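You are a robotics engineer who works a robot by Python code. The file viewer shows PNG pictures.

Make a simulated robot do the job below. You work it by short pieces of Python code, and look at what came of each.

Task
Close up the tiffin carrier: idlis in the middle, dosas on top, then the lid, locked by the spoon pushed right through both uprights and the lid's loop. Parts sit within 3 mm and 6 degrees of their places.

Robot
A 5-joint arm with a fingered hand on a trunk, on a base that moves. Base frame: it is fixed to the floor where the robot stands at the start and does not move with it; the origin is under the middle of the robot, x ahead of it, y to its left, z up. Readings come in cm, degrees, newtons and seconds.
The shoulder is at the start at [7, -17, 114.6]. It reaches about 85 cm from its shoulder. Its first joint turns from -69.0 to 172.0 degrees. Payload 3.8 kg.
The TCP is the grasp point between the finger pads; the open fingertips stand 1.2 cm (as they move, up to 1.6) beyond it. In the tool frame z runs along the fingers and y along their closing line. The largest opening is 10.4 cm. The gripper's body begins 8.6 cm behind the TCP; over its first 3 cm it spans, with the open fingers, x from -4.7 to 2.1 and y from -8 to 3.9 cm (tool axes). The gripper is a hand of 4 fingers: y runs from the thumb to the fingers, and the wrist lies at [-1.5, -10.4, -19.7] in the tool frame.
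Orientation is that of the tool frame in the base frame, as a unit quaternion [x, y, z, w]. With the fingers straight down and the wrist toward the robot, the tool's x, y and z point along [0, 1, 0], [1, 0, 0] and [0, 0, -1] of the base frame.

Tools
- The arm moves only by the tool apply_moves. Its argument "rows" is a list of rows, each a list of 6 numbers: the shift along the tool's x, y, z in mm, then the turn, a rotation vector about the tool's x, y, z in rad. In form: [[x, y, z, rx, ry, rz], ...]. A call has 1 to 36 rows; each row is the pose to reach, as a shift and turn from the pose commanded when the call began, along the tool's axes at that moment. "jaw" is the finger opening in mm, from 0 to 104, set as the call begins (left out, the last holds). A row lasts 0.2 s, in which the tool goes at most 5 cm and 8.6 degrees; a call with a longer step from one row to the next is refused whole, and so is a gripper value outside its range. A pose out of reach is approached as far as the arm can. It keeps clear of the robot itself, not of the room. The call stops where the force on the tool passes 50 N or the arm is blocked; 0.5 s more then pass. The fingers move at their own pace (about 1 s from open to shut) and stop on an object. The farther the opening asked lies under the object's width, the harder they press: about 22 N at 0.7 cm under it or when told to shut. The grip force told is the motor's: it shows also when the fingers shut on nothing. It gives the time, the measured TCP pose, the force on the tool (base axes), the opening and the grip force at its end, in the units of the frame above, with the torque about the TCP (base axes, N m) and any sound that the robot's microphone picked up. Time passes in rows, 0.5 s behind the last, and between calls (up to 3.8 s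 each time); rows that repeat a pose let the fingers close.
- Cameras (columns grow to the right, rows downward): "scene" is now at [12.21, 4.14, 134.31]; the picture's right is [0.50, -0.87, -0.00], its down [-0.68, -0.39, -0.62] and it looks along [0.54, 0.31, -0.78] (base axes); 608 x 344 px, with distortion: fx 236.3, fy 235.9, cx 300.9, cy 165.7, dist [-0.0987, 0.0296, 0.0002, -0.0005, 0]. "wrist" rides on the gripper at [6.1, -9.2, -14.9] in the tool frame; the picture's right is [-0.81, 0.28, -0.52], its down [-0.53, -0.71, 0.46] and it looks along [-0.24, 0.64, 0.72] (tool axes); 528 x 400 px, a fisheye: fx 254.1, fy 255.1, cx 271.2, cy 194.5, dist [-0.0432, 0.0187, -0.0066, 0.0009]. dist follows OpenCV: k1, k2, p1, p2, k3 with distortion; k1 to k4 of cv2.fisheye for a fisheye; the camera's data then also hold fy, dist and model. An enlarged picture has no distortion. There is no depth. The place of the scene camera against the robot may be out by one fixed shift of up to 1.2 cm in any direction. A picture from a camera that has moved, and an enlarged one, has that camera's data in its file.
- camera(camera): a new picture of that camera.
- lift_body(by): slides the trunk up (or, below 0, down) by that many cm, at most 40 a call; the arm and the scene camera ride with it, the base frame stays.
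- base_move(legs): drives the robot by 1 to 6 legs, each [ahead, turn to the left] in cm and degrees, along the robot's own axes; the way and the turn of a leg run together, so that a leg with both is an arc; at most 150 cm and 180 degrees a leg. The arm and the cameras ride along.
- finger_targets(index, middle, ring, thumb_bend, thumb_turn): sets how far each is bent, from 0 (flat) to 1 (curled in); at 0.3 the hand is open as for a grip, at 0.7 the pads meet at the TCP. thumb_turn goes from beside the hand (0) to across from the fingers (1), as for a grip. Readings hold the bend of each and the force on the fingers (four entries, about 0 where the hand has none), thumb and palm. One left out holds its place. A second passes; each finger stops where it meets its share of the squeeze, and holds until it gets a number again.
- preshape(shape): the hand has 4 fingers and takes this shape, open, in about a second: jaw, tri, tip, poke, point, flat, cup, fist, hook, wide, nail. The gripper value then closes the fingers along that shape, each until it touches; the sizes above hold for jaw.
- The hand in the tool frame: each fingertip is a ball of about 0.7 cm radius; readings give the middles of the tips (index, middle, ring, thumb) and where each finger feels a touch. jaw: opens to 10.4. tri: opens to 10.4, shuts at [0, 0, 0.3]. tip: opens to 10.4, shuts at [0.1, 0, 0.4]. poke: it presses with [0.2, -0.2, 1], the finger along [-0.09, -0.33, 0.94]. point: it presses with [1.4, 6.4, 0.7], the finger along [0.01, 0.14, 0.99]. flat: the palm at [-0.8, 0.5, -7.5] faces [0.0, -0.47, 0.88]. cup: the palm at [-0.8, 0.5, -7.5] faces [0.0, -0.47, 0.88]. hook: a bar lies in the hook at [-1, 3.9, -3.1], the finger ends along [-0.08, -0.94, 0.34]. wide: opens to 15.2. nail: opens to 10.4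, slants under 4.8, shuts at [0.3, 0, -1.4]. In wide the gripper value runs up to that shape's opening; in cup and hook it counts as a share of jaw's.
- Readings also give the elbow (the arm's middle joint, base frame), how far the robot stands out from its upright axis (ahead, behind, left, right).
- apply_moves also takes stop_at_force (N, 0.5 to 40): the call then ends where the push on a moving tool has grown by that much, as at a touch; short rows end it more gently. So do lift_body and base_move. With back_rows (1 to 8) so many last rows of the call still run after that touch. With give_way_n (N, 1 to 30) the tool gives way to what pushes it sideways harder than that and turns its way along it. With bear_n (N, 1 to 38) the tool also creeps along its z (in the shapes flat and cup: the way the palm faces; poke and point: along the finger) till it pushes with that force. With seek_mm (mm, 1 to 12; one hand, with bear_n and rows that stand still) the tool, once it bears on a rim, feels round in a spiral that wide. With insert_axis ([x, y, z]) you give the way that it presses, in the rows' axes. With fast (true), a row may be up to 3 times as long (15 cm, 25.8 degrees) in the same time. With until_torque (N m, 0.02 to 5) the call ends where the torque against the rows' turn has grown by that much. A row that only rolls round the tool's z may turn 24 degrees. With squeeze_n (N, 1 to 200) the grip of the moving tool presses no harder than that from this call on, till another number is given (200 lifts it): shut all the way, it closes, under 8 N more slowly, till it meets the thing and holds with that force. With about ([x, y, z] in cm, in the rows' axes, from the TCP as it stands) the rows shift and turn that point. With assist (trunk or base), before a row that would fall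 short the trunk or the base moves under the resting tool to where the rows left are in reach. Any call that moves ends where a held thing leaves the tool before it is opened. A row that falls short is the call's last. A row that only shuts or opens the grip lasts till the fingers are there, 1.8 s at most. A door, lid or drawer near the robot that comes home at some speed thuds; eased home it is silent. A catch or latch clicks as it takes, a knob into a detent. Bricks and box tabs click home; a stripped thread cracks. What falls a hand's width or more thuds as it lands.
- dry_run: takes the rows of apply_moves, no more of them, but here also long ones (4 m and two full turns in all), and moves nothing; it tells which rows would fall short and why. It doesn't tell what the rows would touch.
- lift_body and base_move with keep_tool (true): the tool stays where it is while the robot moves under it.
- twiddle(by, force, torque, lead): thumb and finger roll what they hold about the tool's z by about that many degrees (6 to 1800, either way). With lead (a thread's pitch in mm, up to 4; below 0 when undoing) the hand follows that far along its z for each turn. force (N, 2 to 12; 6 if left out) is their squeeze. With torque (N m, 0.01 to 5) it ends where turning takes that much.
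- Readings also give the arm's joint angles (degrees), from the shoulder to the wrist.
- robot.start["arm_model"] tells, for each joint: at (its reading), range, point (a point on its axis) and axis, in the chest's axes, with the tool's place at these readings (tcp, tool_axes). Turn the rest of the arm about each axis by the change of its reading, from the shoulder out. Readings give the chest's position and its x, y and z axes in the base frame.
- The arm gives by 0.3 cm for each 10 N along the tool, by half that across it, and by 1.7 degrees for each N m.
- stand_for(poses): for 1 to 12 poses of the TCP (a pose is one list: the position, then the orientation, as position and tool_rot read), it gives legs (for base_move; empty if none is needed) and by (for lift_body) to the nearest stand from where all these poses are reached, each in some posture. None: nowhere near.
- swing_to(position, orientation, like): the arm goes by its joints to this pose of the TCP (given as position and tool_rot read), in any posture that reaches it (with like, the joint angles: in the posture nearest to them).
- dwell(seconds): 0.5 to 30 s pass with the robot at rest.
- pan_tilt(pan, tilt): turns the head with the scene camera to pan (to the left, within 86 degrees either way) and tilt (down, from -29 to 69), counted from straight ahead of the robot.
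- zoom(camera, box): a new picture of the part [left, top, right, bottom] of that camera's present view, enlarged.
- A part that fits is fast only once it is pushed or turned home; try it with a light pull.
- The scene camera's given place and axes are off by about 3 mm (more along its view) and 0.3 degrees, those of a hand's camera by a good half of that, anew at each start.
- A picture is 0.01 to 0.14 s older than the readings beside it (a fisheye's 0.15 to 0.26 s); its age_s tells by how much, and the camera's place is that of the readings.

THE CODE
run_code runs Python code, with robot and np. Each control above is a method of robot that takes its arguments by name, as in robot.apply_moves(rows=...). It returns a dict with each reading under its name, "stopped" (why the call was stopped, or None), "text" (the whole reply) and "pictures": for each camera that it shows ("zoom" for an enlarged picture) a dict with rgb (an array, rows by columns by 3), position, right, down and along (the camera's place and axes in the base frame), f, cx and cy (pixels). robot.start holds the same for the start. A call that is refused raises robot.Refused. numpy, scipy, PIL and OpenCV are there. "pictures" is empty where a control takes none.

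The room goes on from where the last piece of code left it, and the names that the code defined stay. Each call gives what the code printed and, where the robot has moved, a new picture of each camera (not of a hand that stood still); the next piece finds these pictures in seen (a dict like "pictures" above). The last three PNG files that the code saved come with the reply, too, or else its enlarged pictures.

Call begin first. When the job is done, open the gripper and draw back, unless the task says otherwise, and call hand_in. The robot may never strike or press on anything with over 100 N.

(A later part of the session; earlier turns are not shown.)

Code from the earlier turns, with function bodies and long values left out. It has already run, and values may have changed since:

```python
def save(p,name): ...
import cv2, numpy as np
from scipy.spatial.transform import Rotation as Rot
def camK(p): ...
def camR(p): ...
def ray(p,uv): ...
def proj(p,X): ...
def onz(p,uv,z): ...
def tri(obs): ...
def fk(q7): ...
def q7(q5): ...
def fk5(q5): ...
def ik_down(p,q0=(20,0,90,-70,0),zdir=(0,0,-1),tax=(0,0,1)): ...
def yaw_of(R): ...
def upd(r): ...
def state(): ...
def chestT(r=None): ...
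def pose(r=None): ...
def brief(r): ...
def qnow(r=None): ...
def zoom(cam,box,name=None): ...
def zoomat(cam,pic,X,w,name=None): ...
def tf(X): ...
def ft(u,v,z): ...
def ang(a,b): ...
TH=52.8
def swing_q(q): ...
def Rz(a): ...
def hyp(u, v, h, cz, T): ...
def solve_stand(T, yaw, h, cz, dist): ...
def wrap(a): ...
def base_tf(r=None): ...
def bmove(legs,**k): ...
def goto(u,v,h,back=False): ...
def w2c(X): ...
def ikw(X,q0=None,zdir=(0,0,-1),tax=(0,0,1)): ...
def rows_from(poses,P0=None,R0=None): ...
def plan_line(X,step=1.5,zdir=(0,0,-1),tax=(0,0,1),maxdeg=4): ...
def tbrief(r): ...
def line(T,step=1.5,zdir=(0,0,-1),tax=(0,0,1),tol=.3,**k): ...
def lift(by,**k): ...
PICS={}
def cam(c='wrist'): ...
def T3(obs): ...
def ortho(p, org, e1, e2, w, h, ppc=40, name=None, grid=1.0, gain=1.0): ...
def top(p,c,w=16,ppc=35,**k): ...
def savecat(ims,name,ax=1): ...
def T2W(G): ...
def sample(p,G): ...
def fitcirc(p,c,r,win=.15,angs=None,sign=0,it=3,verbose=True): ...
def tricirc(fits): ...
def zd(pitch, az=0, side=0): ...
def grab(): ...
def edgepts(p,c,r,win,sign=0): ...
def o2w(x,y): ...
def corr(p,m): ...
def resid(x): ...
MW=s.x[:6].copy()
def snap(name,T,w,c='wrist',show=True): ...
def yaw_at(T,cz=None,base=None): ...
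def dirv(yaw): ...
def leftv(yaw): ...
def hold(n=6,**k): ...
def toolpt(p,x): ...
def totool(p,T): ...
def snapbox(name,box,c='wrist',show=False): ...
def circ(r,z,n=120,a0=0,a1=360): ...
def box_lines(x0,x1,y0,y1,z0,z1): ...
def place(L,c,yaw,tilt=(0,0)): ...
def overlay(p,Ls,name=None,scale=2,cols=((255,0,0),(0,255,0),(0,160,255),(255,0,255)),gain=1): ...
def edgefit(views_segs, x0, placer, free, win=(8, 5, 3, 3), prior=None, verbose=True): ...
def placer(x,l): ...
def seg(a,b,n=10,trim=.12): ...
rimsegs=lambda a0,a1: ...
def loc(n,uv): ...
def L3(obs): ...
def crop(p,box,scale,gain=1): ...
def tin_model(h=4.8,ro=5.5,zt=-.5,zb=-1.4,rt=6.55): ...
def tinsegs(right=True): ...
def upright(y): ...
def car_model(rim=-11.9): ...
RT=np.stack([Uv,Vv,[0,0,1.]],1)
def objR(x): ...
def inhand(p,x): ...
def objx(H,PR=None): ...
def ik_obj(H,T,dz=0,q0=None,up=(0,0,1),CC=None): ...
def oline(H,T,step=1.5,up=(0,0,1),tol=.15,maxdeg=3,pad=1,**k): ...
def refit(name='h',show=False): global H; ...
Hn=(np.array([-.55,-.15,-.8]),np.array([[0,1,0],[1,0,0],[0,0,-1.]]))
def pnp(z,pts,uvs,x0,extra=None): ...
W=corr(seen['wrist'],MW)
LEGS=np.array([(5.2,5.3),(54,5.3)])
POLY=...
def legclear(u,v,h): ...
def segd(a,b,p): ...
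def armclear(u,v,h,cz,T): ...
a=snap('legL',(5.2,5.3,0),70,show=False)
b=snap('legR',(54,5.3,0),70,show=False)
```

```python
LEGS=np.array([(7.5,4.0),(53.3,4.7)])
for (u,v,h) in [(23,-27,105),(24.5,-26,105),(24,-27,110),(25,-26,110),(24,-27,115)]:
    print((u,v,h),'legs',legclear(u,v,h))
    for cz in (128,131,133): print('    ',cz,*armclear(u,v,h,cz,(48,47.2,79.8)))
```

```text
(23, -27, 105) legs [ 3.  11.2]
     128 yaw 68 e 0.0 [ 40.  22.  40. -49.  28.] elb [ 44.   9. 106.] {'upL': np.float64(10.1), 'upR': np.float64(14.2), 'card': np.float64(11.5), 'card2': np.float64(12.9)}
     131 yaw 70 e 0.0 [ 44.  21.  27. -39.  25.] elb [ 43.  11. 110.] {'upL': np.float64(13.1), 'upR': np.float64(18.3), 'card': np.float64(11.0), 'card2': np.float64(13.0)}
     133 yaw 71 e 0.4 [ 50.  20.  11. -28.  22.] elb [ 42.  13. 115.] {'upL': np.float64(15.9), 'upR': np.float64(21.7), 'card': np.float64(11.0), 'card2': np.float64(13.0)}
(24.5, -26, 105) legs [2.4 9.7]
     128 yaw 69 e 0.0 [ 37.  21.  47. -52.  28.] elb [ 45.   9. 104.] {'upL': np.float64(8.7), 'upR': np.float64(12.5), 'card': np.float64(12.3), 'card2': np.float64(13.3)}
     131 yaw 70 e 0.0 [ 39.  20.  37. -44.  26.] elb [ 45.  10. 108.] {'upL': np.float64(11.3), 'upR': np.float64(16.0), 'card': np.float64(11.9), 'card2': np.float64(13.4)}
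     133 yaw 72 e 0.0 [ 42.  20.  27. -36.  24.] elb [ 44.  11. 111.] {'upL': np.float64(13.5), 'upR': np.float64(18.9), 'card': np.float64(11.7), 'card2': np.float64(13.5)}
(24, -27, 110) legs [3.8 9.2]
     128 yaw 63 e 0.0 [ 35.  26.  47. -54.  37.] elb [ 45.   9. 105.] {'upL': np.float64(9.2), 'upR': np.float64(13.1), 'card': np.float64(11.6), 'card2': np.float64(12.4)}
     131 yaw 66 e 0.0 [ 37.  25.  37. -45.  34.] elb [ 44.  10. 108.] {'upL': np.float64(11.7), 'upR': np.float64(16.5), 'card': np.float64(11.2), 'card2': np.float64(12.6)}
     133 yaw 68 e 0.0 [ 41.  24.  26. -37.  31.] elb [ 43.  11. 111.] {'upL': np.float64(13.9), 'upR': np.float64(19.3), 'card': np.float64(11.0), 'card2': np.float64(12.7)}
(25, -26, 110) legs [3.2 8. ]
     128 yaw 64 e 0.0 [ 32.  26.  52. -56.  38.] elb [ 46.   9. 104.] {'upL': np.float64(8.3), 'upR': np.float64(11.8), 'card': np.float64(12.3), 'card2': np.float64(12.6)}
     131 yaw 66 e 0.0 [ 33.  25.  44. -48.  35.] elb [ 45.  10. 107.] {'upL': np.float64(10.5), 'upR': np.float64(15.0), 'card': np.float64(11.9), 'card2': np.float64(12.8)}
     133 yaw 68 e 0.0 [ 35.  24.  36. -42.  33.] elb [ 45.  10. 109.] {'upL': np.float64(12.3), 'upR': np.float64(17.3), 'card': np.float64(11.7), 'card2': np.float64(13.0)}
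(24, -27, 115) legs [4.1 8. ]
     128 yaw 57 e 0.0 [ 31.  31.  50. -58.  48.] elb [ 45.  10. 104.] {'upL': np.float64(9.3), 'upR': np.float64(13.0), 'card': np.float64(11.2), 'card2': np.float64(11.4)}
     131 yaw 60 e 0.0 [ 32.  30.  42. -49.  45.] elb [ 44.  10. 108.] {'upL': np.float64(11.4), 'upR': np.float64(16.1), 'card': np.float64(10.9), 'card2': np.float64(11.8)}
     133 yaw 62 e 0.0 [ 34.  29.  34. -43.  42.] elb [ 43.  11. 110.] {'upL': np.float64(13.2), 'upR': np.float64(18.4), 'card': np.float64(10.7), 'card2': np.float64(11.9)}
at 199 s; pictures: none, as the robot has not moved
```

```python
r=bmove([[0,48],[-4.6,0],[0,-60]])
u,v,h=base_tf()
r=bmove([[-27-v,0]])
u,v,h=base_tf()
r=bmove([[0,106-h]])
print(legclear(*base_tf()))
```

```text
t 207.0 P [ 84.44  26.59 108.41] yaw 142.6 tilt 0.2 F [0.6, -0.6, 0.3] M [0.0, -0.01, 0.02] gap 9.71 gf 0.0 q [-7.9, -0.2, 142.0, -97.2, 0.1] base [105.15, -8.63, 142.8] chestz 144.66 stop None
   base(table) [ 24.26 -40.78  90.  ] chest [ 24.134 -40.926 144.66 ]
t 209.1 P [ 73.26  35.03 108.54] yaw 142.6 tilt 0.2 F [0.3, 0.3, -0.2] M [0.01, 0.03, -0.03] gap 9.71 gf 0.1 q [-7.9, -0.1, 142.0, -97.2, 0.1] base [94.01, -0.28, 142.5] chestz 144.6 stop None
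   base(table) [ 24.18 -26.86  89.7 ] chest [ 24.302 -27.088 144.6  ]
t 210.7 P [ 63.98  27.68 108.47] yaw 159.0 tilt 0.2 F [0.3, -0.2, 0.4] M [-0.01, 0.01, 0.02] gap 9.71 gf 0.0 q [-7.9, -0.1, 142.0, -97.2, 0.1] base [94.29, -0.04, 159.3] chestz 144.58 stop None
   base(table) [ 24.54 -26.94 106.5 ] chest [ 24.288 -26.937 144.58 ]
[ 3.5 10.2]
at 211 s; pictures: scene, wrist
```

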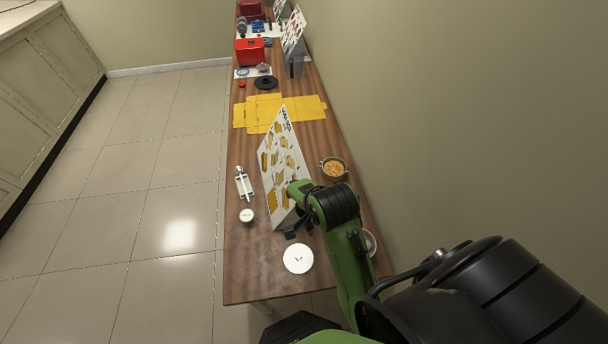

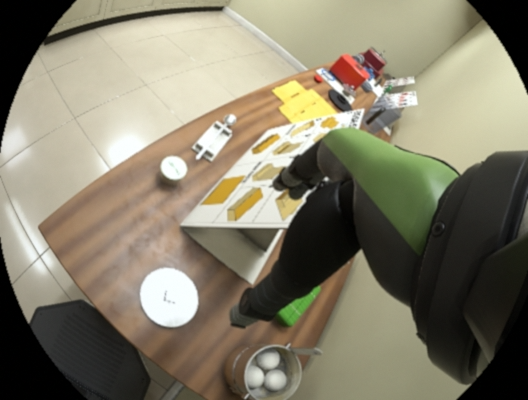

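```python
for T in [(34,24,108.5),(40,34,108.5),(46,42,108.5),(48,45,104),(48,46,98),(48,47.2,92.5)]:
    q,e,R,pts=ikw(ft(*T));P=ft(*T)
    print(T,'e %.1f'%e,q.round(0),'yaw %.0f'%wrap(yaw_of(R)-TH),'elb',tf(pts[3]).round(0),'wr',tf(pts[5]).round(0),'cam',tf(P+R@[6.1,-9.2,-14.9]).round(1),'ring',tf(P+R@[-4.7,9,0]).round(0))
r=line((40,34,108.5),step=2)
r=line((47,41,107),step=1.5)
z=snap('d1',(48.3,47.2,80),120)
```

```text
(34, 24, 108.5) e 0.0 [  5.  14. 127. -97.  23.] yaw 86 elb [ 45.  -8. 112.] wr [ 35.  13. 128.] cam [ 27.3  15.2 123.4] ring [ 39.  33. 108.]
(40, 34, 108.5) e 0.0 [ 17.  21. 106. -93.  35.] yaw 71 elb [ 47.  -0. 115.] wr [ 38.  24. 128.] cam [ 31.2  27.4 123.4] ring [ 47.  41. 108.]
(46, 42, 108.5) e 0.0 [ 29.  25.  84. -85.  38.] yaw 61 elb [ 47.   6. 119.] wr [ 42.  32. 128.] cam [ 36.2  36.9 123.4] ring [ 54.  48. 108.]
(48, 45, 104) e 0.0 [ 33.  25.  68. -72.  36.] yaw 62 elb [ 47.   7. 120.] wr [ 44.  35. 124.] cam [ 38.3  39.7 118.9] ring [ 56.  51. 104.]
(48, 46, 98) e 0.0 [ 34.  23.  54. -58.  33.] yaw 66 elb [ 46.   7. 120.] wr [ 45.  36. 118.] cam [ 38.7  40.1 112.9] ring [56. 52. 98.]
(48, 47.2, 92.5) e 0.0 [ 43.  21.  27. -38.  26.] yaw 70 elb [ 44.  11. 123.] wr [ 46.  37. 112.] cam [ 39.2  40.6 107.4] ring [55. 54. 92.]
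t 215.6 T [ 40.107  33.896 108.31 ] yaw 70.6 tilt 0.0 F [-0.4, 0.3, 0.6] M [-0.02, 0.02, -0.03] gap 9.71 gf 0.0 q [17.3, 21.2, 106.2, -92.9, 35.0] cz 144.56 elb [ 47.  -0. 115.] stop None
    joints allow a turn about the tool's z of [0.0, 0.0]
t 217.7 T [ 46.756  41.064 107.08 ] yaw 59.6 tilt 0.2 F [0.2, -0.2, -0.7] M [-0.03, -0.03, -0.01] gap 9.71 gf 0.1 q [26.9, 25.9, 84.4, -84.0, 40.6] cz 144.56 elb [ 48.   4. 119.] stop None
    joints allow a turn about the tool's z of [0.0, 0.0]
at 218 s; pictures: scene, wrist, d1.png
```

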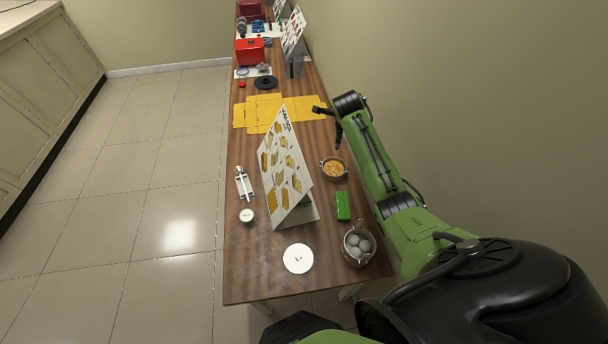

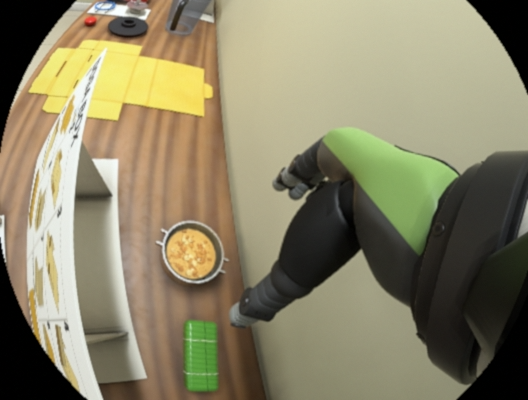

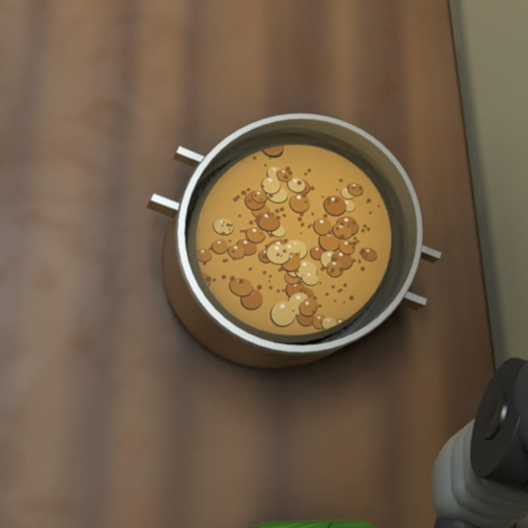

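```python
def lugsegs():
    S=[]
    for s in (1,-1):
        for xl in (1.19,-1.19): S+=[seg((xl+.15,s*5.55,-.5),(xl+.15,s*6.55,-.5)),seg((xl-.15,s*5.55,-.5),(xl-.15,s*6.55,-.5))]
    return S
z=PICS['d1']
f0=fitcirc(z,(48.4,47.2,81),5.5,win=.6,sign=-1)
xd=edgefit([(z,rimsegs(0,360))],np.r_[f0[1],62,0,0],placer,range(3),win=(3,2,2))
xd=edgefit([(z,lugsegs())],xd,placer,[3],win=(4,3,2))
overlay(z,[place(tin_model(4.5),xd[:3],xd[3],xd[4:])],'a.png')
Hn=(np.array([-.3,-.1,-1.0]),Hn[1])
r=oline(Hn,(xd[0],xd[1],94),jaw=134)
z=snap('d2',xd[:3],170,show=False)
xd2=edgefit([(z,rimsegs(-20,200))],xd,placer,range(3),win=(5,3,2,2))
overlay(z,[place(tin_model(4.5),xd2[:3],xd2[3],xd2[4:])],'b.png')
```

```text
circ [48.39  47.417 81.   ] D 10.970 n 120 mad 0.010
fit [48.396 47.422 80.978 62.     0.     0.   ] mad 0.24 n 80
fit [48.396 47.422 80.978 63.061  0.     0.   ] mad 0.31 n 59
t 222.5 T [48.282 47.621 93.11 ] yaw 70.1 tilt 0.3 F [0.1, 0.2, 0.8] M [-0.02, -0.01, 0.01] gap 13.35 gf 0.0 q [44.4, 21.3, 25.5, -37.9, 25.7] cz 144.57 elb [ 44.  11. 124.] stop None
    joints allow a turn about the tool's z of [0.0, 0.0]
   obj [48.534 47.43  94.11  70.083  0.097  0.33 ]
fit [48.509 47.604 80.492 63.061  0.     0.   ] mad 0.25 n 80
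at 223 s; pictures: scene, wrist, a.png, b.png
```

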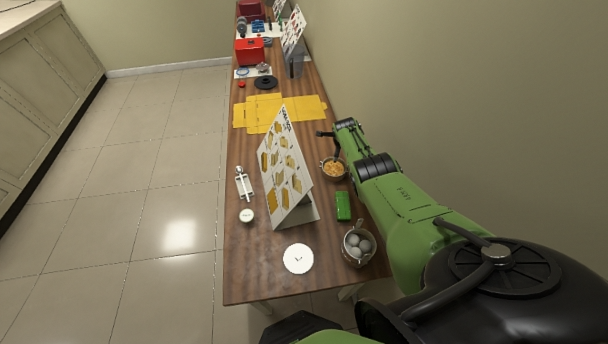

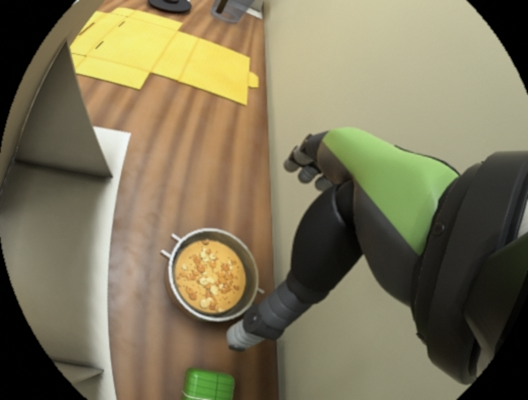

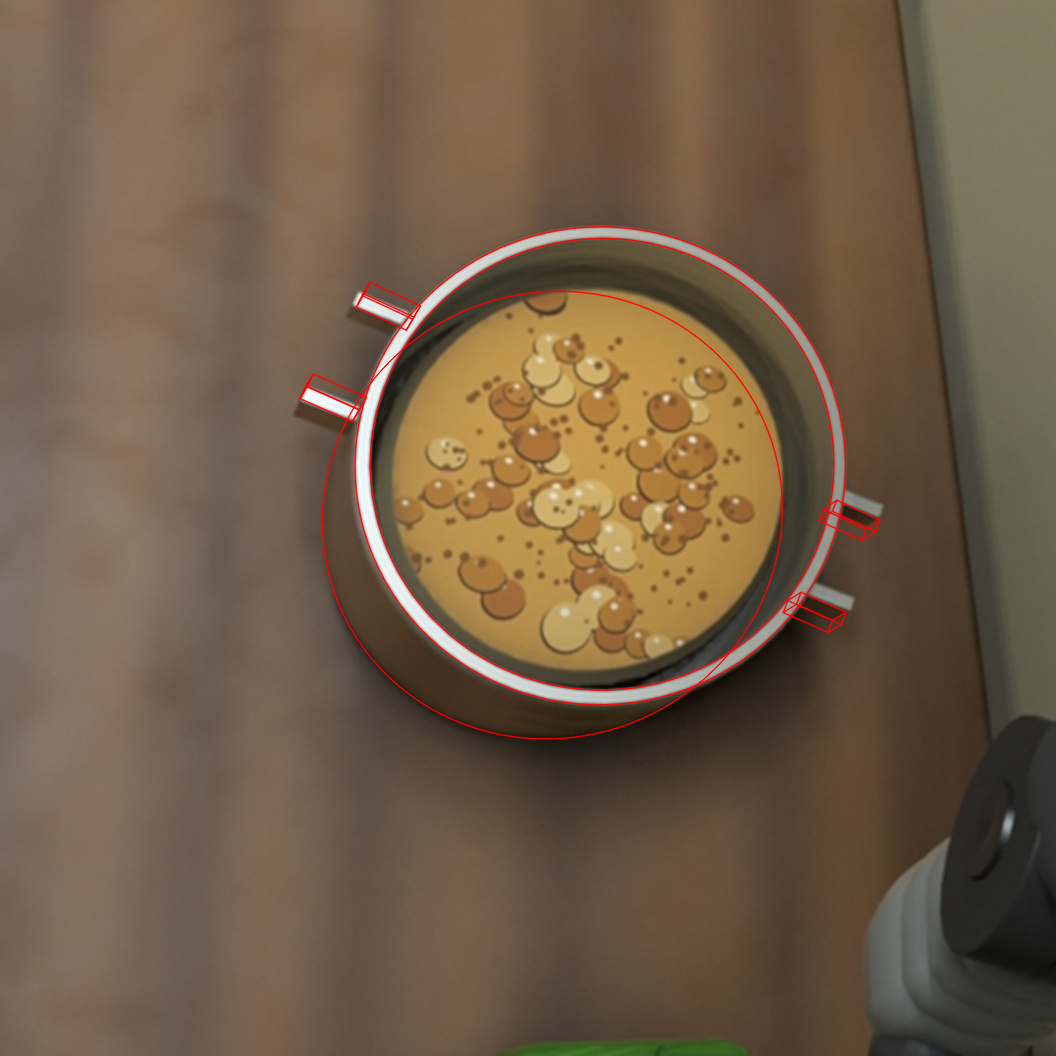

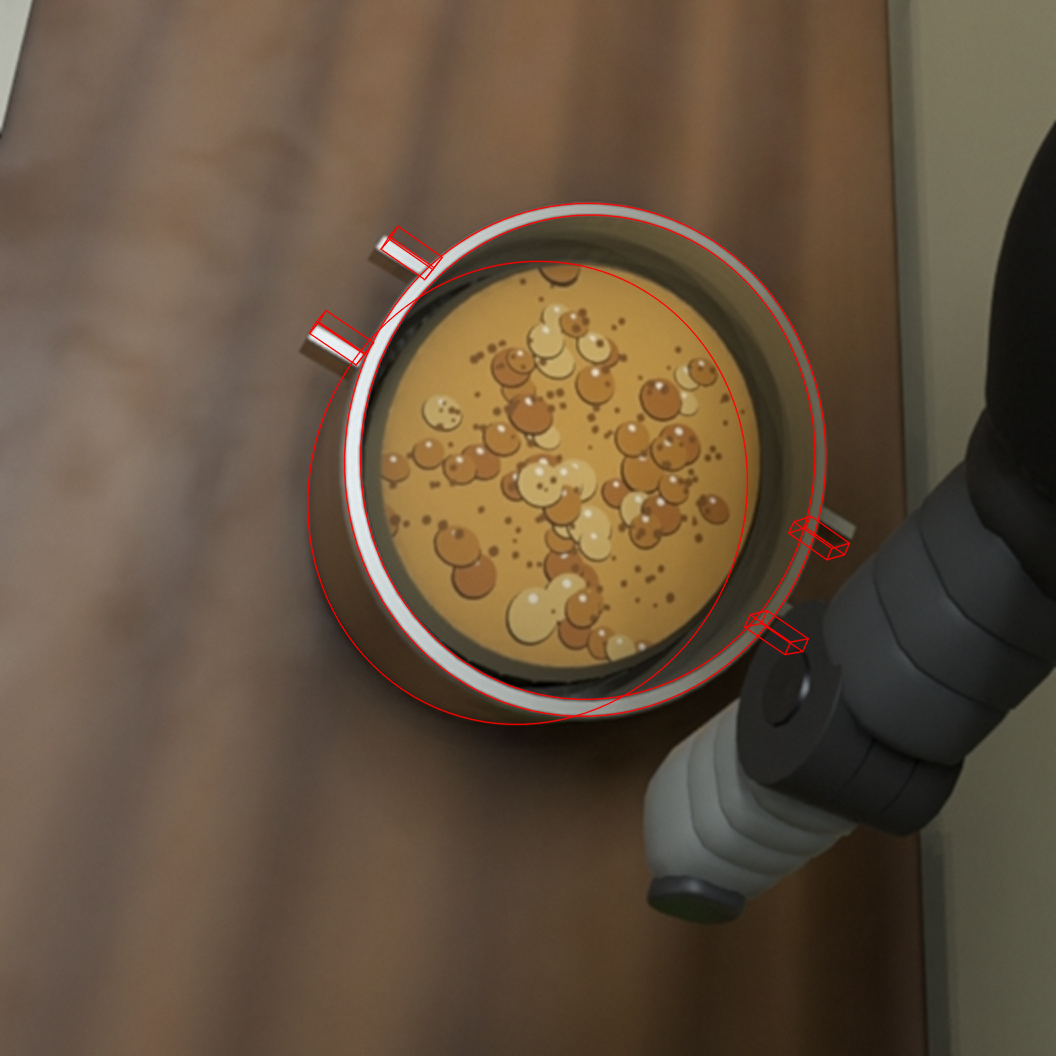

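```python
f0=fitcirc('d2',(48.4,47.4,81),5.5,win=.3,sign=-1,angs=np.arange(-60,220,3))
xd=edgefit([(PICS['d1'],lugsegs())],np.r_[xd[:3],66,0,0],placer,[3],win=(2,2))
r=lift(-9,stop_at_force=4);print(objx(Hn))
z=snap('d3',xd[:3],220,show=False)
f0=fitcirc('d3',(48.4,47.4,81),5.5,win=.3,sign=-1,angs=np.arange(50,220,3))
overlay(z,[place(tin_model(4.5),xd[:3],xd[3],xd[4:])],'b.png')
snap('s1',(46,22,95),170,c='scene')
```

```text
circ [48.352 47.463 81.   ] D 10.797 n 94 mad 0.010
fit [48.396 47.422 80.978 66.024  0.     0.   ] mad 0.26 n 80
t 228.6 T [48.346 47.669 84.08 ] yaw 70.1 tilt 0.3 F [0.8, -0.1, -0.5] M [-0.01, 0.0, -0.01] gap 13.35 gf 0.1 q [44.7, 21.4, 24.6, -37.2, 25.6] cz 135.73 elb [ 44.  12. 116.] stop None
[48.598 47.475 85.079 70.083  0.175  0.187]
circ [48.383 47.615 81.   ] D 10.805 n 57 mad 0.001
at 229 s; pictures: scene, wrist, b.png, s1.png
```

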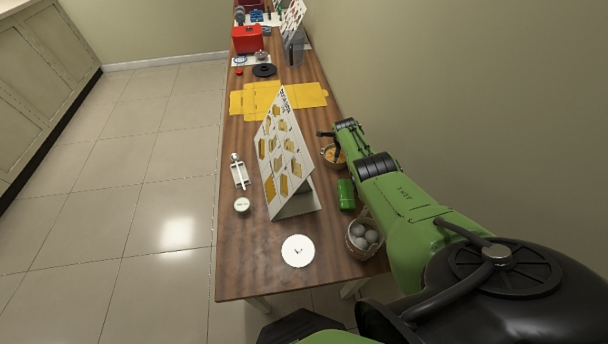

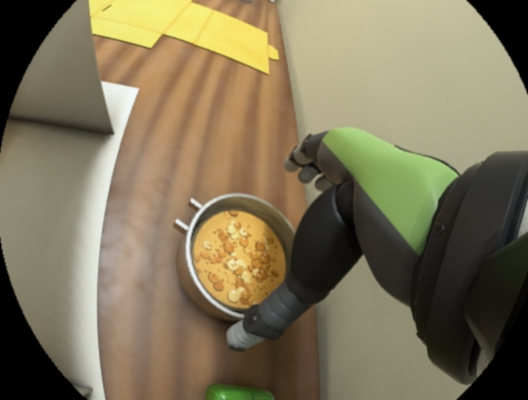

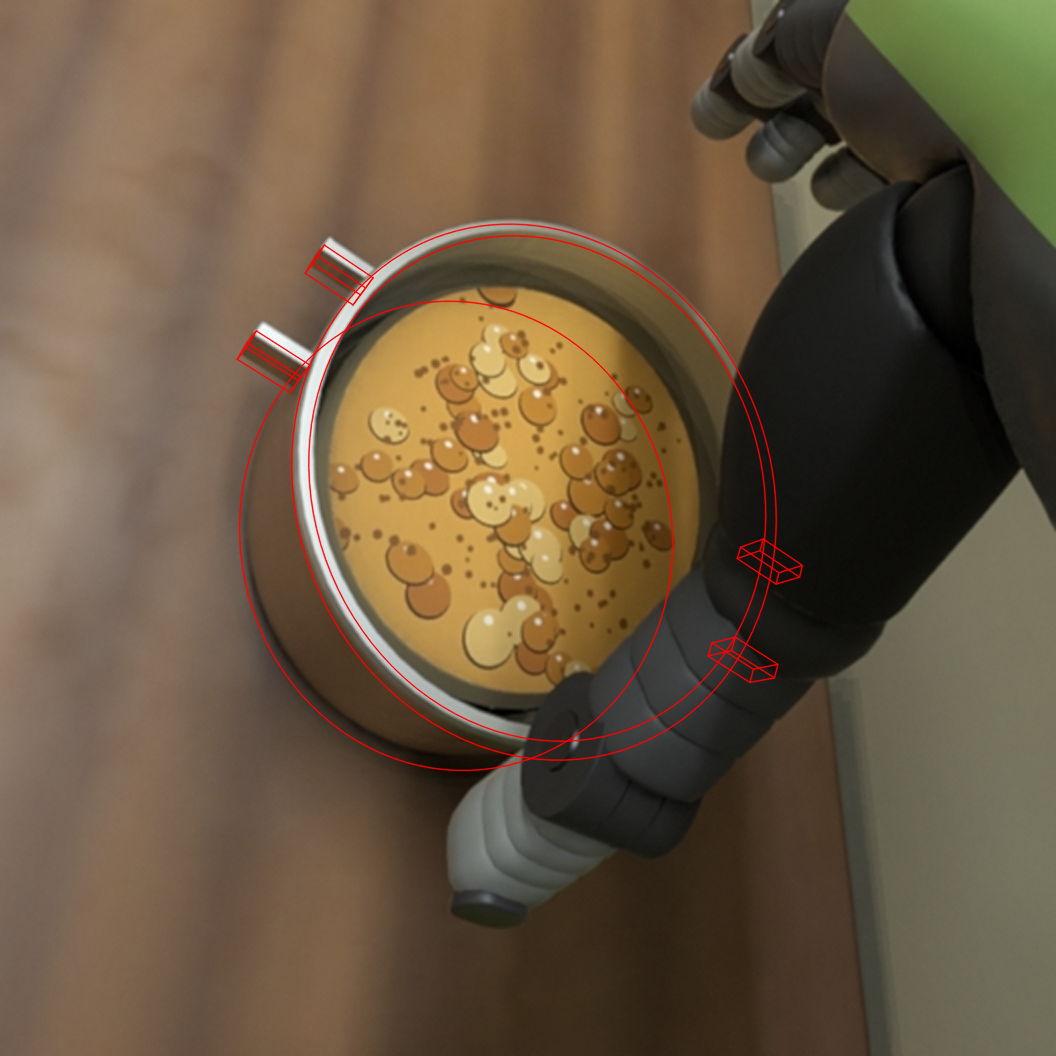

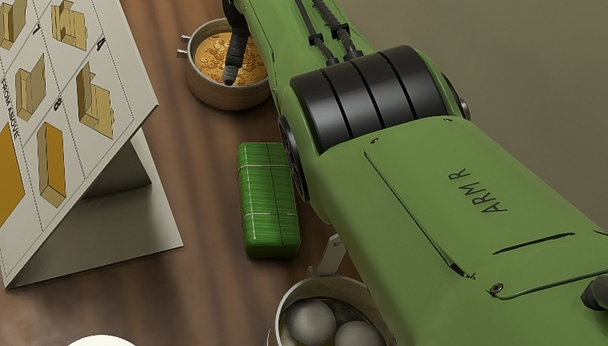

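```python
r=lift(-4.8,stop_at_force=4);print(objx(Hn))
r=hold(10,jaw=84,squeeze_n=16)
r=lift(2.5)
r=upd(robot.dwell(seconds=.5));tbrief(r);print(r['finger forces'],r['fingertips'])
H=(np.array([-.4,-.15,-1.2]),Hn[1]@Rz(-4))
z=snapbox('h',[180,150,360,330]);x0=objx(H)
overlay(z,[place(tin_model(4.5),x0[:3],x0[3],x0[4:])],'a.png')
```

```text
t 232.1 T [48.354 47.675 79.29 ] yaw 70.1 tilt 0.3 F [0.2, -0.8, -1.0] M [0.0, -0.03, 0.03] gap 13.35 gf 0.1 q [44.2, 21.4, 25.6, -37.9, 25.8] cz 130.86 elb [ 43.  11. 110.] stop None
[48.606 47.484 80.29  70.083  0.097  0.33 ]
t 234.9 T [48.23  47.757 79.52 ] yaw 70.1 tilt 0.2 F [1.7, -0.8, 4.4] M [-0.17, -0.07, 0.06] gap 10.63 gf 15.9 q [44.6, 21.3, 25.2, -37.8, 25.6] cz 130.97 elb [ 44.  12. 110.] stop None
    mean force [1.2, -0.43, 3.25]
    touch [[0.73, 5.45, -1.44], [-0.99, 5.44, 0.35], None, [-0.01, -5.47, -1.36]]
    joints allow a turn about the tool's z of [0.0, 0.0]
   ff [13.6, 3.3, 0.0, 0.1, 19.9, 0.0] tips [[0.63, 6.32, 0.07], [-1.11, 5.87, 0.39], [-2.79, 5.6, 0.01], [-0.14, -6.44, 0.05]]
t 235.9 T [48.316 47.759 81.75 ] yaw 70.1 tilt 0.3 F [1.0, -0.4, -2.4] M [-0.04, 0.02, -0.02] gap 10.69 gf 16.4 q [44.0, 21.4, 26.2, -38.2, 25.8] cz 133.2 elb [ 44.  11. 113.] stop None
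    touch [[0.74, 5.41, -1.39], [-0.97, 5.42, 0.4], None, [0.09, -5.36, -1.39]]
t 236.4 T [48.314 47.695 81.67 ] yaw 70.1 tilt 0.2 F [-0.4, 0.5, -1.4] M [-0.04, -0.02, -0.02] gap 10.68 gf 16.1 q [44.0, 21.4, 26.4, -38.4, 25.9] cz 133.21 elb [ 43.  11. 113.] stop None
    mean force [-0.54, 0.14, -2.24]
    touch [[0.68, 5.36, -1.42], [-0.95, 5.45, 0.36], None, [0.02, -5.48, -1.39]]
[14.5, 3.8, 0.0, 0.0, 18.7, 0.1] [[0.61, 6.22, 0.08], [-1.11, 5.87, 0.39], [-2.79, 5.6, 0.01], [-0.11, -6.44, 0.02]]
at 236 s; pictures: scene, wrist, a.png
```

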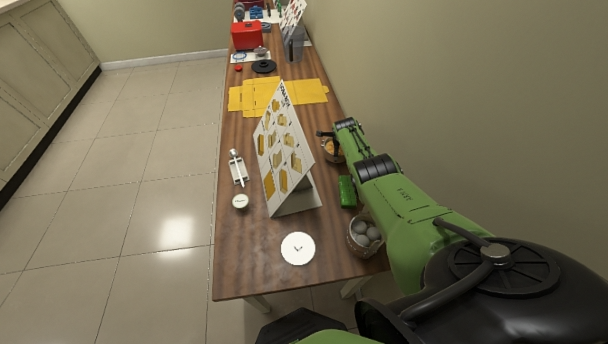

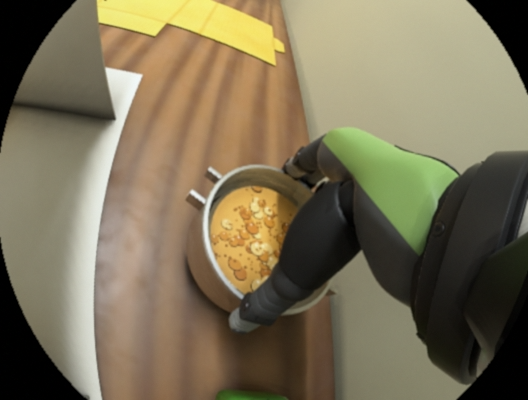

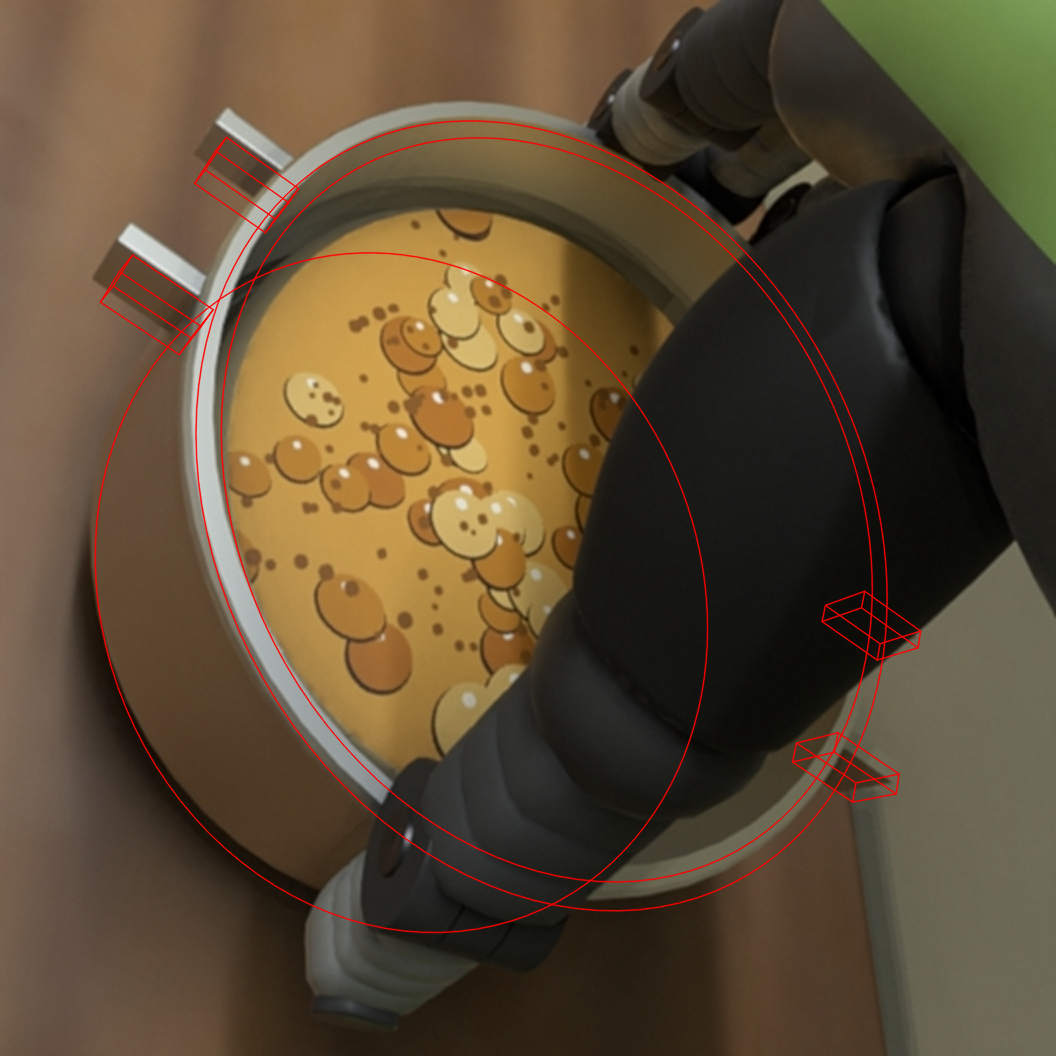

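```python
x1=pnp(z,[(1.34,6.55,-.5),(1.04,6.55,-.5),(-1.04,6.55,-.5),(-1.34,6.55,-.5),(-1.34,-6.55,-.5)],[(229,108),(215,121),(131,223),(118,239),(891,785)],x0)
xf=edgefit([(z,tinsegs())],x1,placer,range(6),win=(4,3,2))
H=inhand(z,xf);print(H[0])
r=lift(11.4)
r=oline(H,(47,42,109),step=1.2)
r=oline(H,(39,30,110),step=1.2)
r=oline(H,(29,14,109.5),step=1.2)
z,xf=refit()
overlay(z,[place(tin_model(4.5),xf[:3],xf[3],xf[4:])],'a.png')
```

```text
pnp [48.481 47.563 83.127 65.428  1.059  0.393] [-0.6 -0.   0.8  0.1  0.  -0.1 -0.3  0.   0.  -0. ]
fit [48.467 47.564 83.05  65.127  1.272  0.282] mad 0.38 n 150
[-0.187 -0.077 -1.38 ]
t 238.4 T [48.42  47.688 93.14 ] yaw 70.1 tilt 0.3 F [-0.2, 0.2, -1.9] M [0.01, -0.03, -0.02] gap 10.69 gf 15.9 q [44.0, 21.4, 26.1, -38.2, 25.8] cz 144.65 elb [ 44.  11. 124.] stop None
    touch [[0.73, 5.42, -1.38], [-0.96, 5.42, 0.49], None, [-0.04, -5.44, -1.38]]
t 242.1 T [ 46.667  42.24  107.6  ] yaw 62.2 tilt 1.0 F [-0.2, -0.7, -1.8] M [0.01, -0.01, 0.0] gap 10.69 gf 16.4 q [29.0, 25.5, 82.2, -83.3, 37.0] cz 144.65 elb [ 48.   5. 119.] stop None
    touch [[0.71, 5.44, -1.34], [-0.85, 5.22, 0.42], None, [-0.06, -5.55, -1.36]]
    joints allow a turn about the tool's z of [0.0, 0.0]
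   obj [ 46.776  42.099 108.983  57.205   0.189   0.079]
t 245.3 T [ 38.915  29.877 108.48 ] yaw 74.9 tilt 1.1 F [-0.7, 0.4, -2.6] M [-0.02, -0.02, -0.04] gap 10.62 gf 16.1 q [11.7, 20.4, 115.4, -96.0, 32.6] cz 144.65 elb [ 47.  -3. 114.] stop None
    touch [[0.64, 5.33, -1.28], [-1.0, 5.25, 0.48], None, [0.01, -5.56, -1.32]]
    joints allow a turn about the tool's z of [0.0, 0.0]
   obj [ 39.049  29.761 109.863  69.951   0.143  -0.029]
t 245.9 T [ 38.918  29.905 108.49 ] yaw 74.8 tilt 1.1 F [-0.3, 1.1, -1.4] M [-0.04, -0.01, 0.01] gap 10.62 gf 15.5 q [11.8, 20.4, 115.3, -96.0, 32.6] cz 144.65 elb [ 47.  -3. 114.] stop None
    touch [[0.68, 5.25, -1.28], [-0.92, 5.2, 0.52], None, [-0.02, -5.54, -1.32]]
    out of reach, approached as far as the arm can row 1 (row 1: the arm can't take that pose from this posture; short by 1.3 cm and 1.0 degrees)
    joints allow a turn about the tool's z of [0.0, 0.0]
   obj [ 39.053  29.789 109.873  69.806   0.143  -0.03 ]
fit [ 39.023  29.832 109.765  70.169   1.877   2.589] mad 0.28 n 123
  in hand [-0.144 -0.043 -1.273]
at 246 s; pictures: scene, wrist, a.png
```

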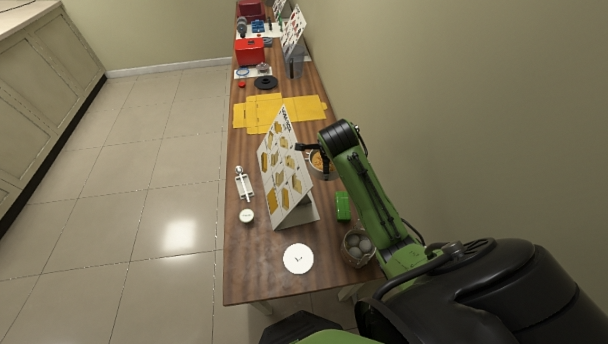

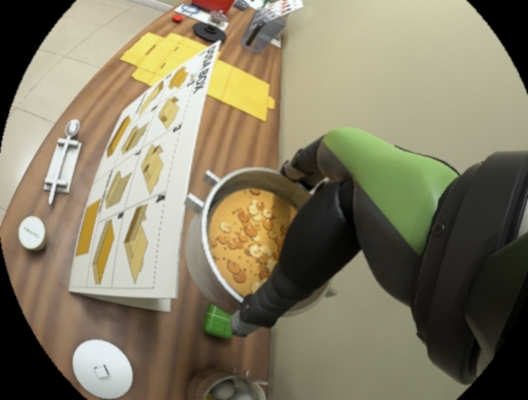

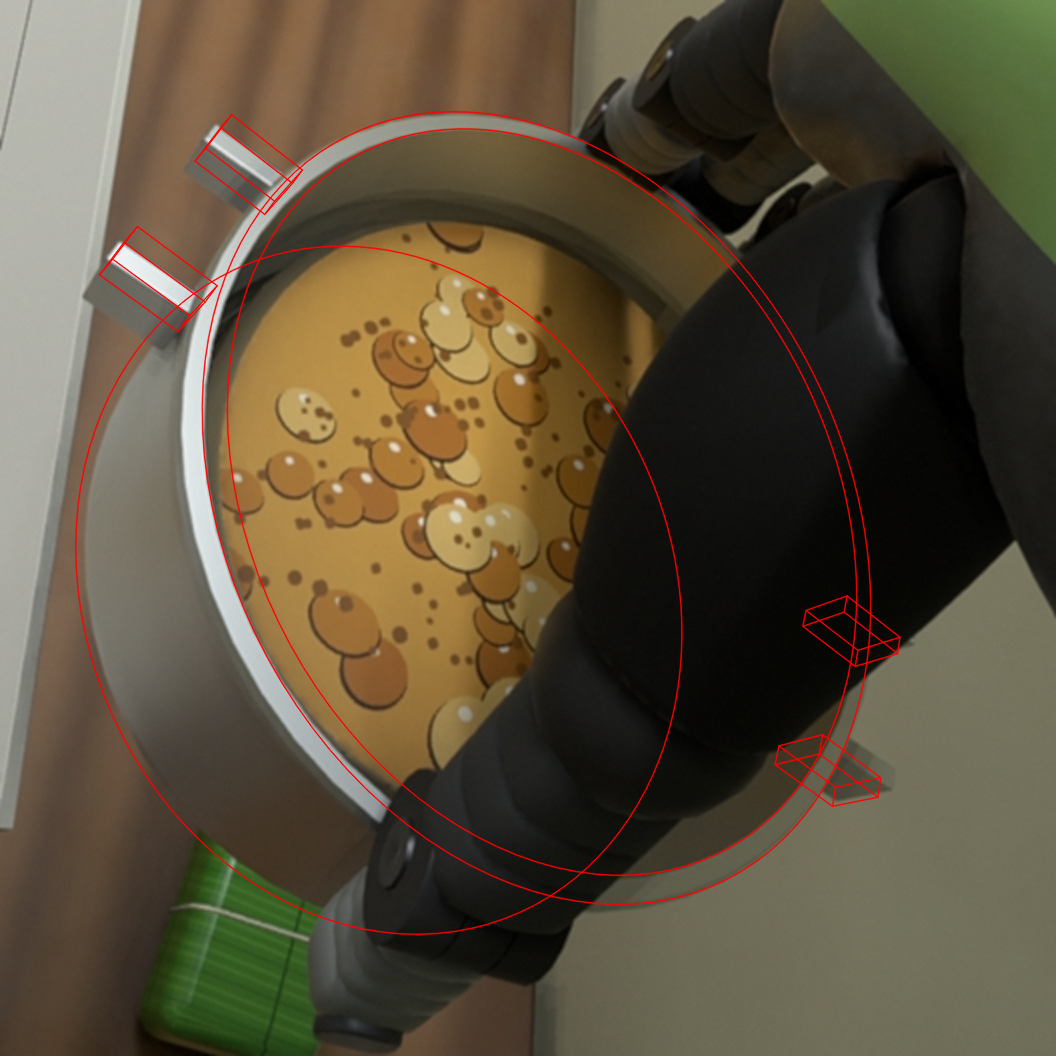

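```python
print(state()['text'][-900:])
def oplan(H,T,step=1.5,up=(0,0,1),tol=.15,maxdeg=3,pad=1):
    x0=objx(H);T=np.array(T,float);P0,R0=pose();u0=RT.T@R0@H[1][:,2];u1=np.array(up,float);u1/=np.linalg.norm(u1)
    qs,e,PR0,x,el=ik_obj(H,x0[:3],up=u0)
    q,e,PR,x,el=ik_obj(H,T,up=up)
    dang=np.degrees(Rot.from_matrix(R0.T@PR[1]).magnitude())
    n=int(np.clip(np.ceil(max(np.linalg.norm(T-x0[:3])/step,dang/maxdeg)),1,36-pad));q=qs;ps=[]
    for i in range(1,n+1):
        s=i/n;q,e,PR,x,el=ik_obj(H,x0[:3]+(T-x0[:3])*s,q0=q,up=u0*(1-s)+u1*s)
        if e>tol: raise RuntimeError(f'IK err {e:.2f} q {q}')
        ps.append(PR)
    return rows_from(ps+[ps[-1]]*pad,*PR0)
x1=pnp(z,[(1.34,6.55,-.5),(1.04,6.55,-.5),(-1.04,6.55,-.5),(-1.34,6.55,-.5),(-1.34,-6.55,-.5)],[(218,123),(205,136),(122,240),(108,256),(892,789)],xf)
xf=edgefit([(z,tinsegs())],x1,placer,range(6),win=(4,3,2))
H=inhand(z,xf);print(H[0])
rows=oplan(H,(29,14,109.5),step=1.2)
d=robot.dry_run(rows=rows);print(d['text'])
```

```text
moment: [-0.04, -0.01, 0.01]
finger_gap: 10.62
grip_force: 15.5
shape: wide
bend: [0.29, 0.31, 0.33, 0.34, 0.97]
finger forces: [13.1, 4.3, 0.0, 0.0, 17.5, 0.0]
fingertips: [[0.61, 6.22, 0.08], [-1.08, 5.71, 0.49], [-2.79, 5.6, 0.01], [-0.1, -6.44, -0.07]]
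touch: [[0.68, 5.25, -1.28], [-0.92, 5.2, 0.52], -, [-0.02, -5.54, -1.32]]
joint angles: [11.8, 20.4, 0.0, 115.3, 0.0, -96.0, 32.6]
elbow: [88.92, 32.57, 114.24]
out of reach, approached as far as the arm can: row 1 (row 1: the arm can't take that pose from this posture; short by 1.3 cm and 1.0 degrees)
joints allow a turn about the tool's z of: [0.0, 0.0]
trunk travel left (down, up): [-89.9, 4.1]
robot x, y, heading: [94.29, -0.04, 159.3]
stands out: [57.1, 27.2, 30.9, 36.8]
chest position: [93.98, -0.13, 144.65]
chest axes: [[-0.9347, 0.3555, -0.0003], [-0.3555, -0.9347, 0.0004], [-0.0001, 0.0005, 1.0]]
head pan, tilt: [-25.1, 52.0]
pnp [ 38.928  29.787 109.865  71.183  -0.161   1.337] [-0.7 -0.2  0.4  0.1 -0.  -0.1  0.3  0.1 -0.   0.1]
fit [ 38.903  29.781 109.747  70.475  -0.617   0.447] mad 0.33 n 150
[-0.042 -0.124 -1.256]
every row is in reach
fingertips at the last pose, as now bent (base frame): [[58.3, 30.1, 108.2], [59.4, 31.5, 107.8], [60.1, 33.1, 108.4], [70.4, 26.2, 108.3]]
at 246 s; pictures: scene, wrist
```

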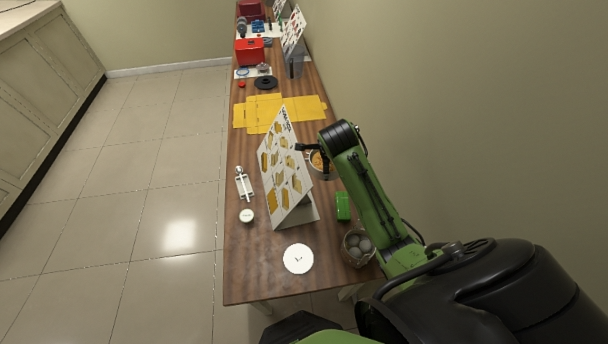

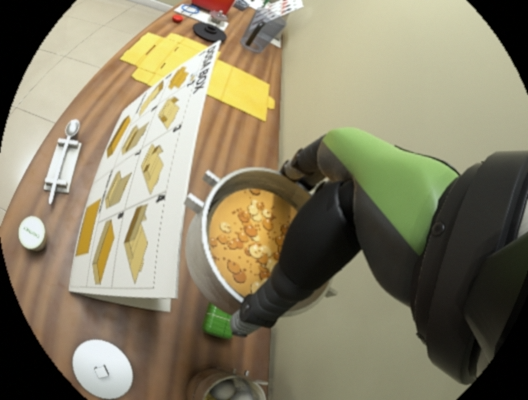

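```python
def oline(H,T,step=1.5,up=(0,0,1),tol=.15,maxdeg=3,pad=1,**k):
    rows=oplan(H,T,step,up,tol,maxdeg,pad)
    d=robot.dry_run(rows=rows)
    if 'every row is in reach' not in d['text']: print('DRY:',d['text'][:300])
    r=upd(robot.apply_moves(rows=rows,**k));tbrief(r);print('   obj',objx(H));return r
r=oline(H,(29,14,109.5),step=1.2)
assert np.linalg.norm(objx(H)[:3]-[29,14,109.5])<1.5
u,v,h=base_tf()
r=bmove([[0,91-h],[-12,0]])
u,v,h=base_tf()
r=bmove([[0,180-h]]);print(r['finger forces'],r.get('touch'))
```

```text
t 249.9 T [ 29.078  14.238 108.22 ] yaw 106.0 tilt 0.7 F [-1.0, 0.2, -2.4] M [-0.02, -0.03, 0.01] gap 9.9 gf 15.4 q [-8.9, 1.2, 142.0, -95.7, 0.8] cz 144.71 elb [ 40. -17. 111.] stop None
    touch [[0.69, 5.44, -0.92], [-1.01, 5.36, 0.34], None, [0.03, -5.45, -1.21]]
    joints allow a turn about the tool's z of [0.0, 0.0]
   obj [ 29.142  14.121 109.476 101.731  -0.118   0.198]
t 252.2 P [ 82.31  28.38 108.14] yaw 143.5 tilt 0.8 F [0.1, 1.2, -1.6] M [-0.01, 0.01, -0.01] gap 9.9 gf 16.2 q [-8.9, 1.3, 142.0, -95.7, 0.9] base [103.14, -7.13, 143.9] chestz 144.66 stop None
    touch [[0.61, 5.51, -1.01], [-0.99, 5.33, 0.41], None, [0.03, -5.38, -1.21]]
   base(table) [ 24.24 -38.27  91.1 ] chest [ 24.582 -38.439 144.66 ]
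t 256.4 P [ 68.16 -28.06 108.18] yaw -127.2 tilt 0.8 F [0.6, 0.1, -2.7] M [0.0, -0.02, -0.04] gap 9.93 gf 16.0 q [-8.9, 1.2, 142.0, -95.7, 0.8] base [104.08, -7.13, -126.9] chestz 144.85 stop None
    touch [[0.55, 5.44, -1.0], [-0.99, 5.43, 0.34], None, [0.0, -5.44, -1.27]]
   base(table) [  24.81  -39.02 -179.7 ] chest [ 24.411 -38.694 144.85 ]
[15.1, 6.1, 0.1, 0.1, 20.2, 0.0] [[0.55, 5.44, -1.0], [-0.99, 5.43, 0.34], None, [0.0, -5.44, -1.27]]
at 256 s; pictures: scene, wrist
```

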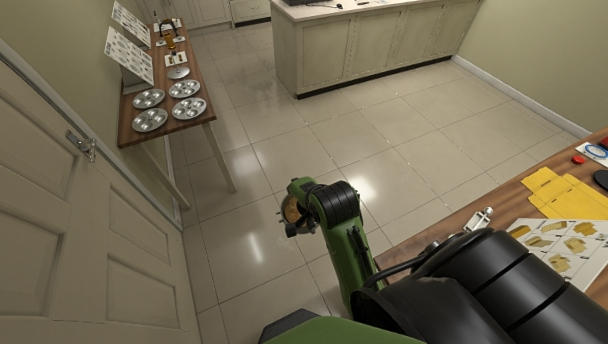

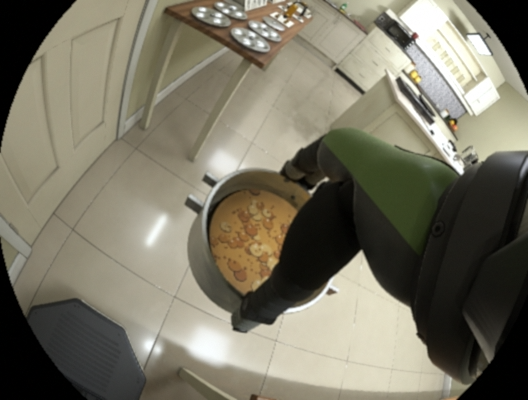

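```python
r=bmove([[41,0]])
r=goto(-30.2-11*np.cos(np.radians(25.5)),13.1-11*np.sin(np.radians(25.5)),25.5)
print(r['finger forces'],r.get('touch'))
u,v,h=base_tf()
d=(-30.2-u)/np.cos(np.radians(h));print(d,v+d*np.sin(np.radians(h)),legclear(-30.2,v+d*np.sin(np.radians(h)),h))
r=bmove([[d,0]])
r=upd(robot.pan_tilt(pan=-12,tilt=52))
z,xf=refit()
overlay(z,[place(tin_model(4.5),xf[:3],xf[3],xf[4:])],'a.png')
```

```text
t 259.1 P [ 44.35 -61.17 108.26] yaw -126.4 tilt 0.9 F [0.6, 0.8, -2.7] M [-0.02, 0.0, 0.0] gap 9.93 gf 15.5 q [-8.9, 1.2, 141.9, -95.7, 0.8] base [79.53, -39.82, -125.9] chestz 144.85 stop None
    touch [[0.54, 5.58, -0.95], [-1.07, 5.4, 0.44], None, [0.03, -5.4, -1.18]]
   base(table) [ -16.07  -39.23 -178.7 ] chest [-15.994 -39.333 144.85 ]
t 268.8 P [ 49.57   3.85 108.04] yaw 77.8 tilt 0.7 F [-1.1, 0.1, -1.7] M [-0.04, 0.04, 0.01] gap 9.9 gf 15.7 q [-8.9, 1.2, 141.8, -95.6, 0.9] base [26.17, -30.1, 78.5] chestz 144.81 stop None
    touch [[0.68, 5.55, -0.95], [-1.02, 5.48, 0.38], None, [0.02, -5.32, -1.21]]
   base(table) [-40.59   9.15  25.7 ] chest [-40.547   9.109 144.81 ]
[15.3, 5.7, 0.0, 0.1, 20.1, 0.0] [[0.68, 5.55, -0.95], [-1.02, 5.48, 0.38], None, [0.02, -5.32, -1.21]]
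11.532190238156607 14.151330074366921 [ 7.7 51.1]
t 270.2 P [ 52.01  14.79 108.3 ] yaw 77.7 tilt 0.8 F [-1.2, -0.7, -2.2] M [0.04, -0.01, 0.02] gap 9.9 gf 15.8 q [-8.9, 1.3, 141.8, -95.6, 0.9] base [28.19, -19.03, 78.0] chestz 144.71 stop None
    touch [[0.52, 5.47, -0.97], [-1.0, 5.43, 0.44], None, [-0.02, -5.31, -1.24]]
   base(table) [-30.55  14.23  25.2 ] chest [-30.637  13.932 144.71 ]
fit [ 10.846  15.749 109.357  20.939   0.04    1.374] mad 0.75 n 84
  in hand [-0.032 -0.017 -1.177]
at 271 s; pictures: scene, wrist, a.png
```

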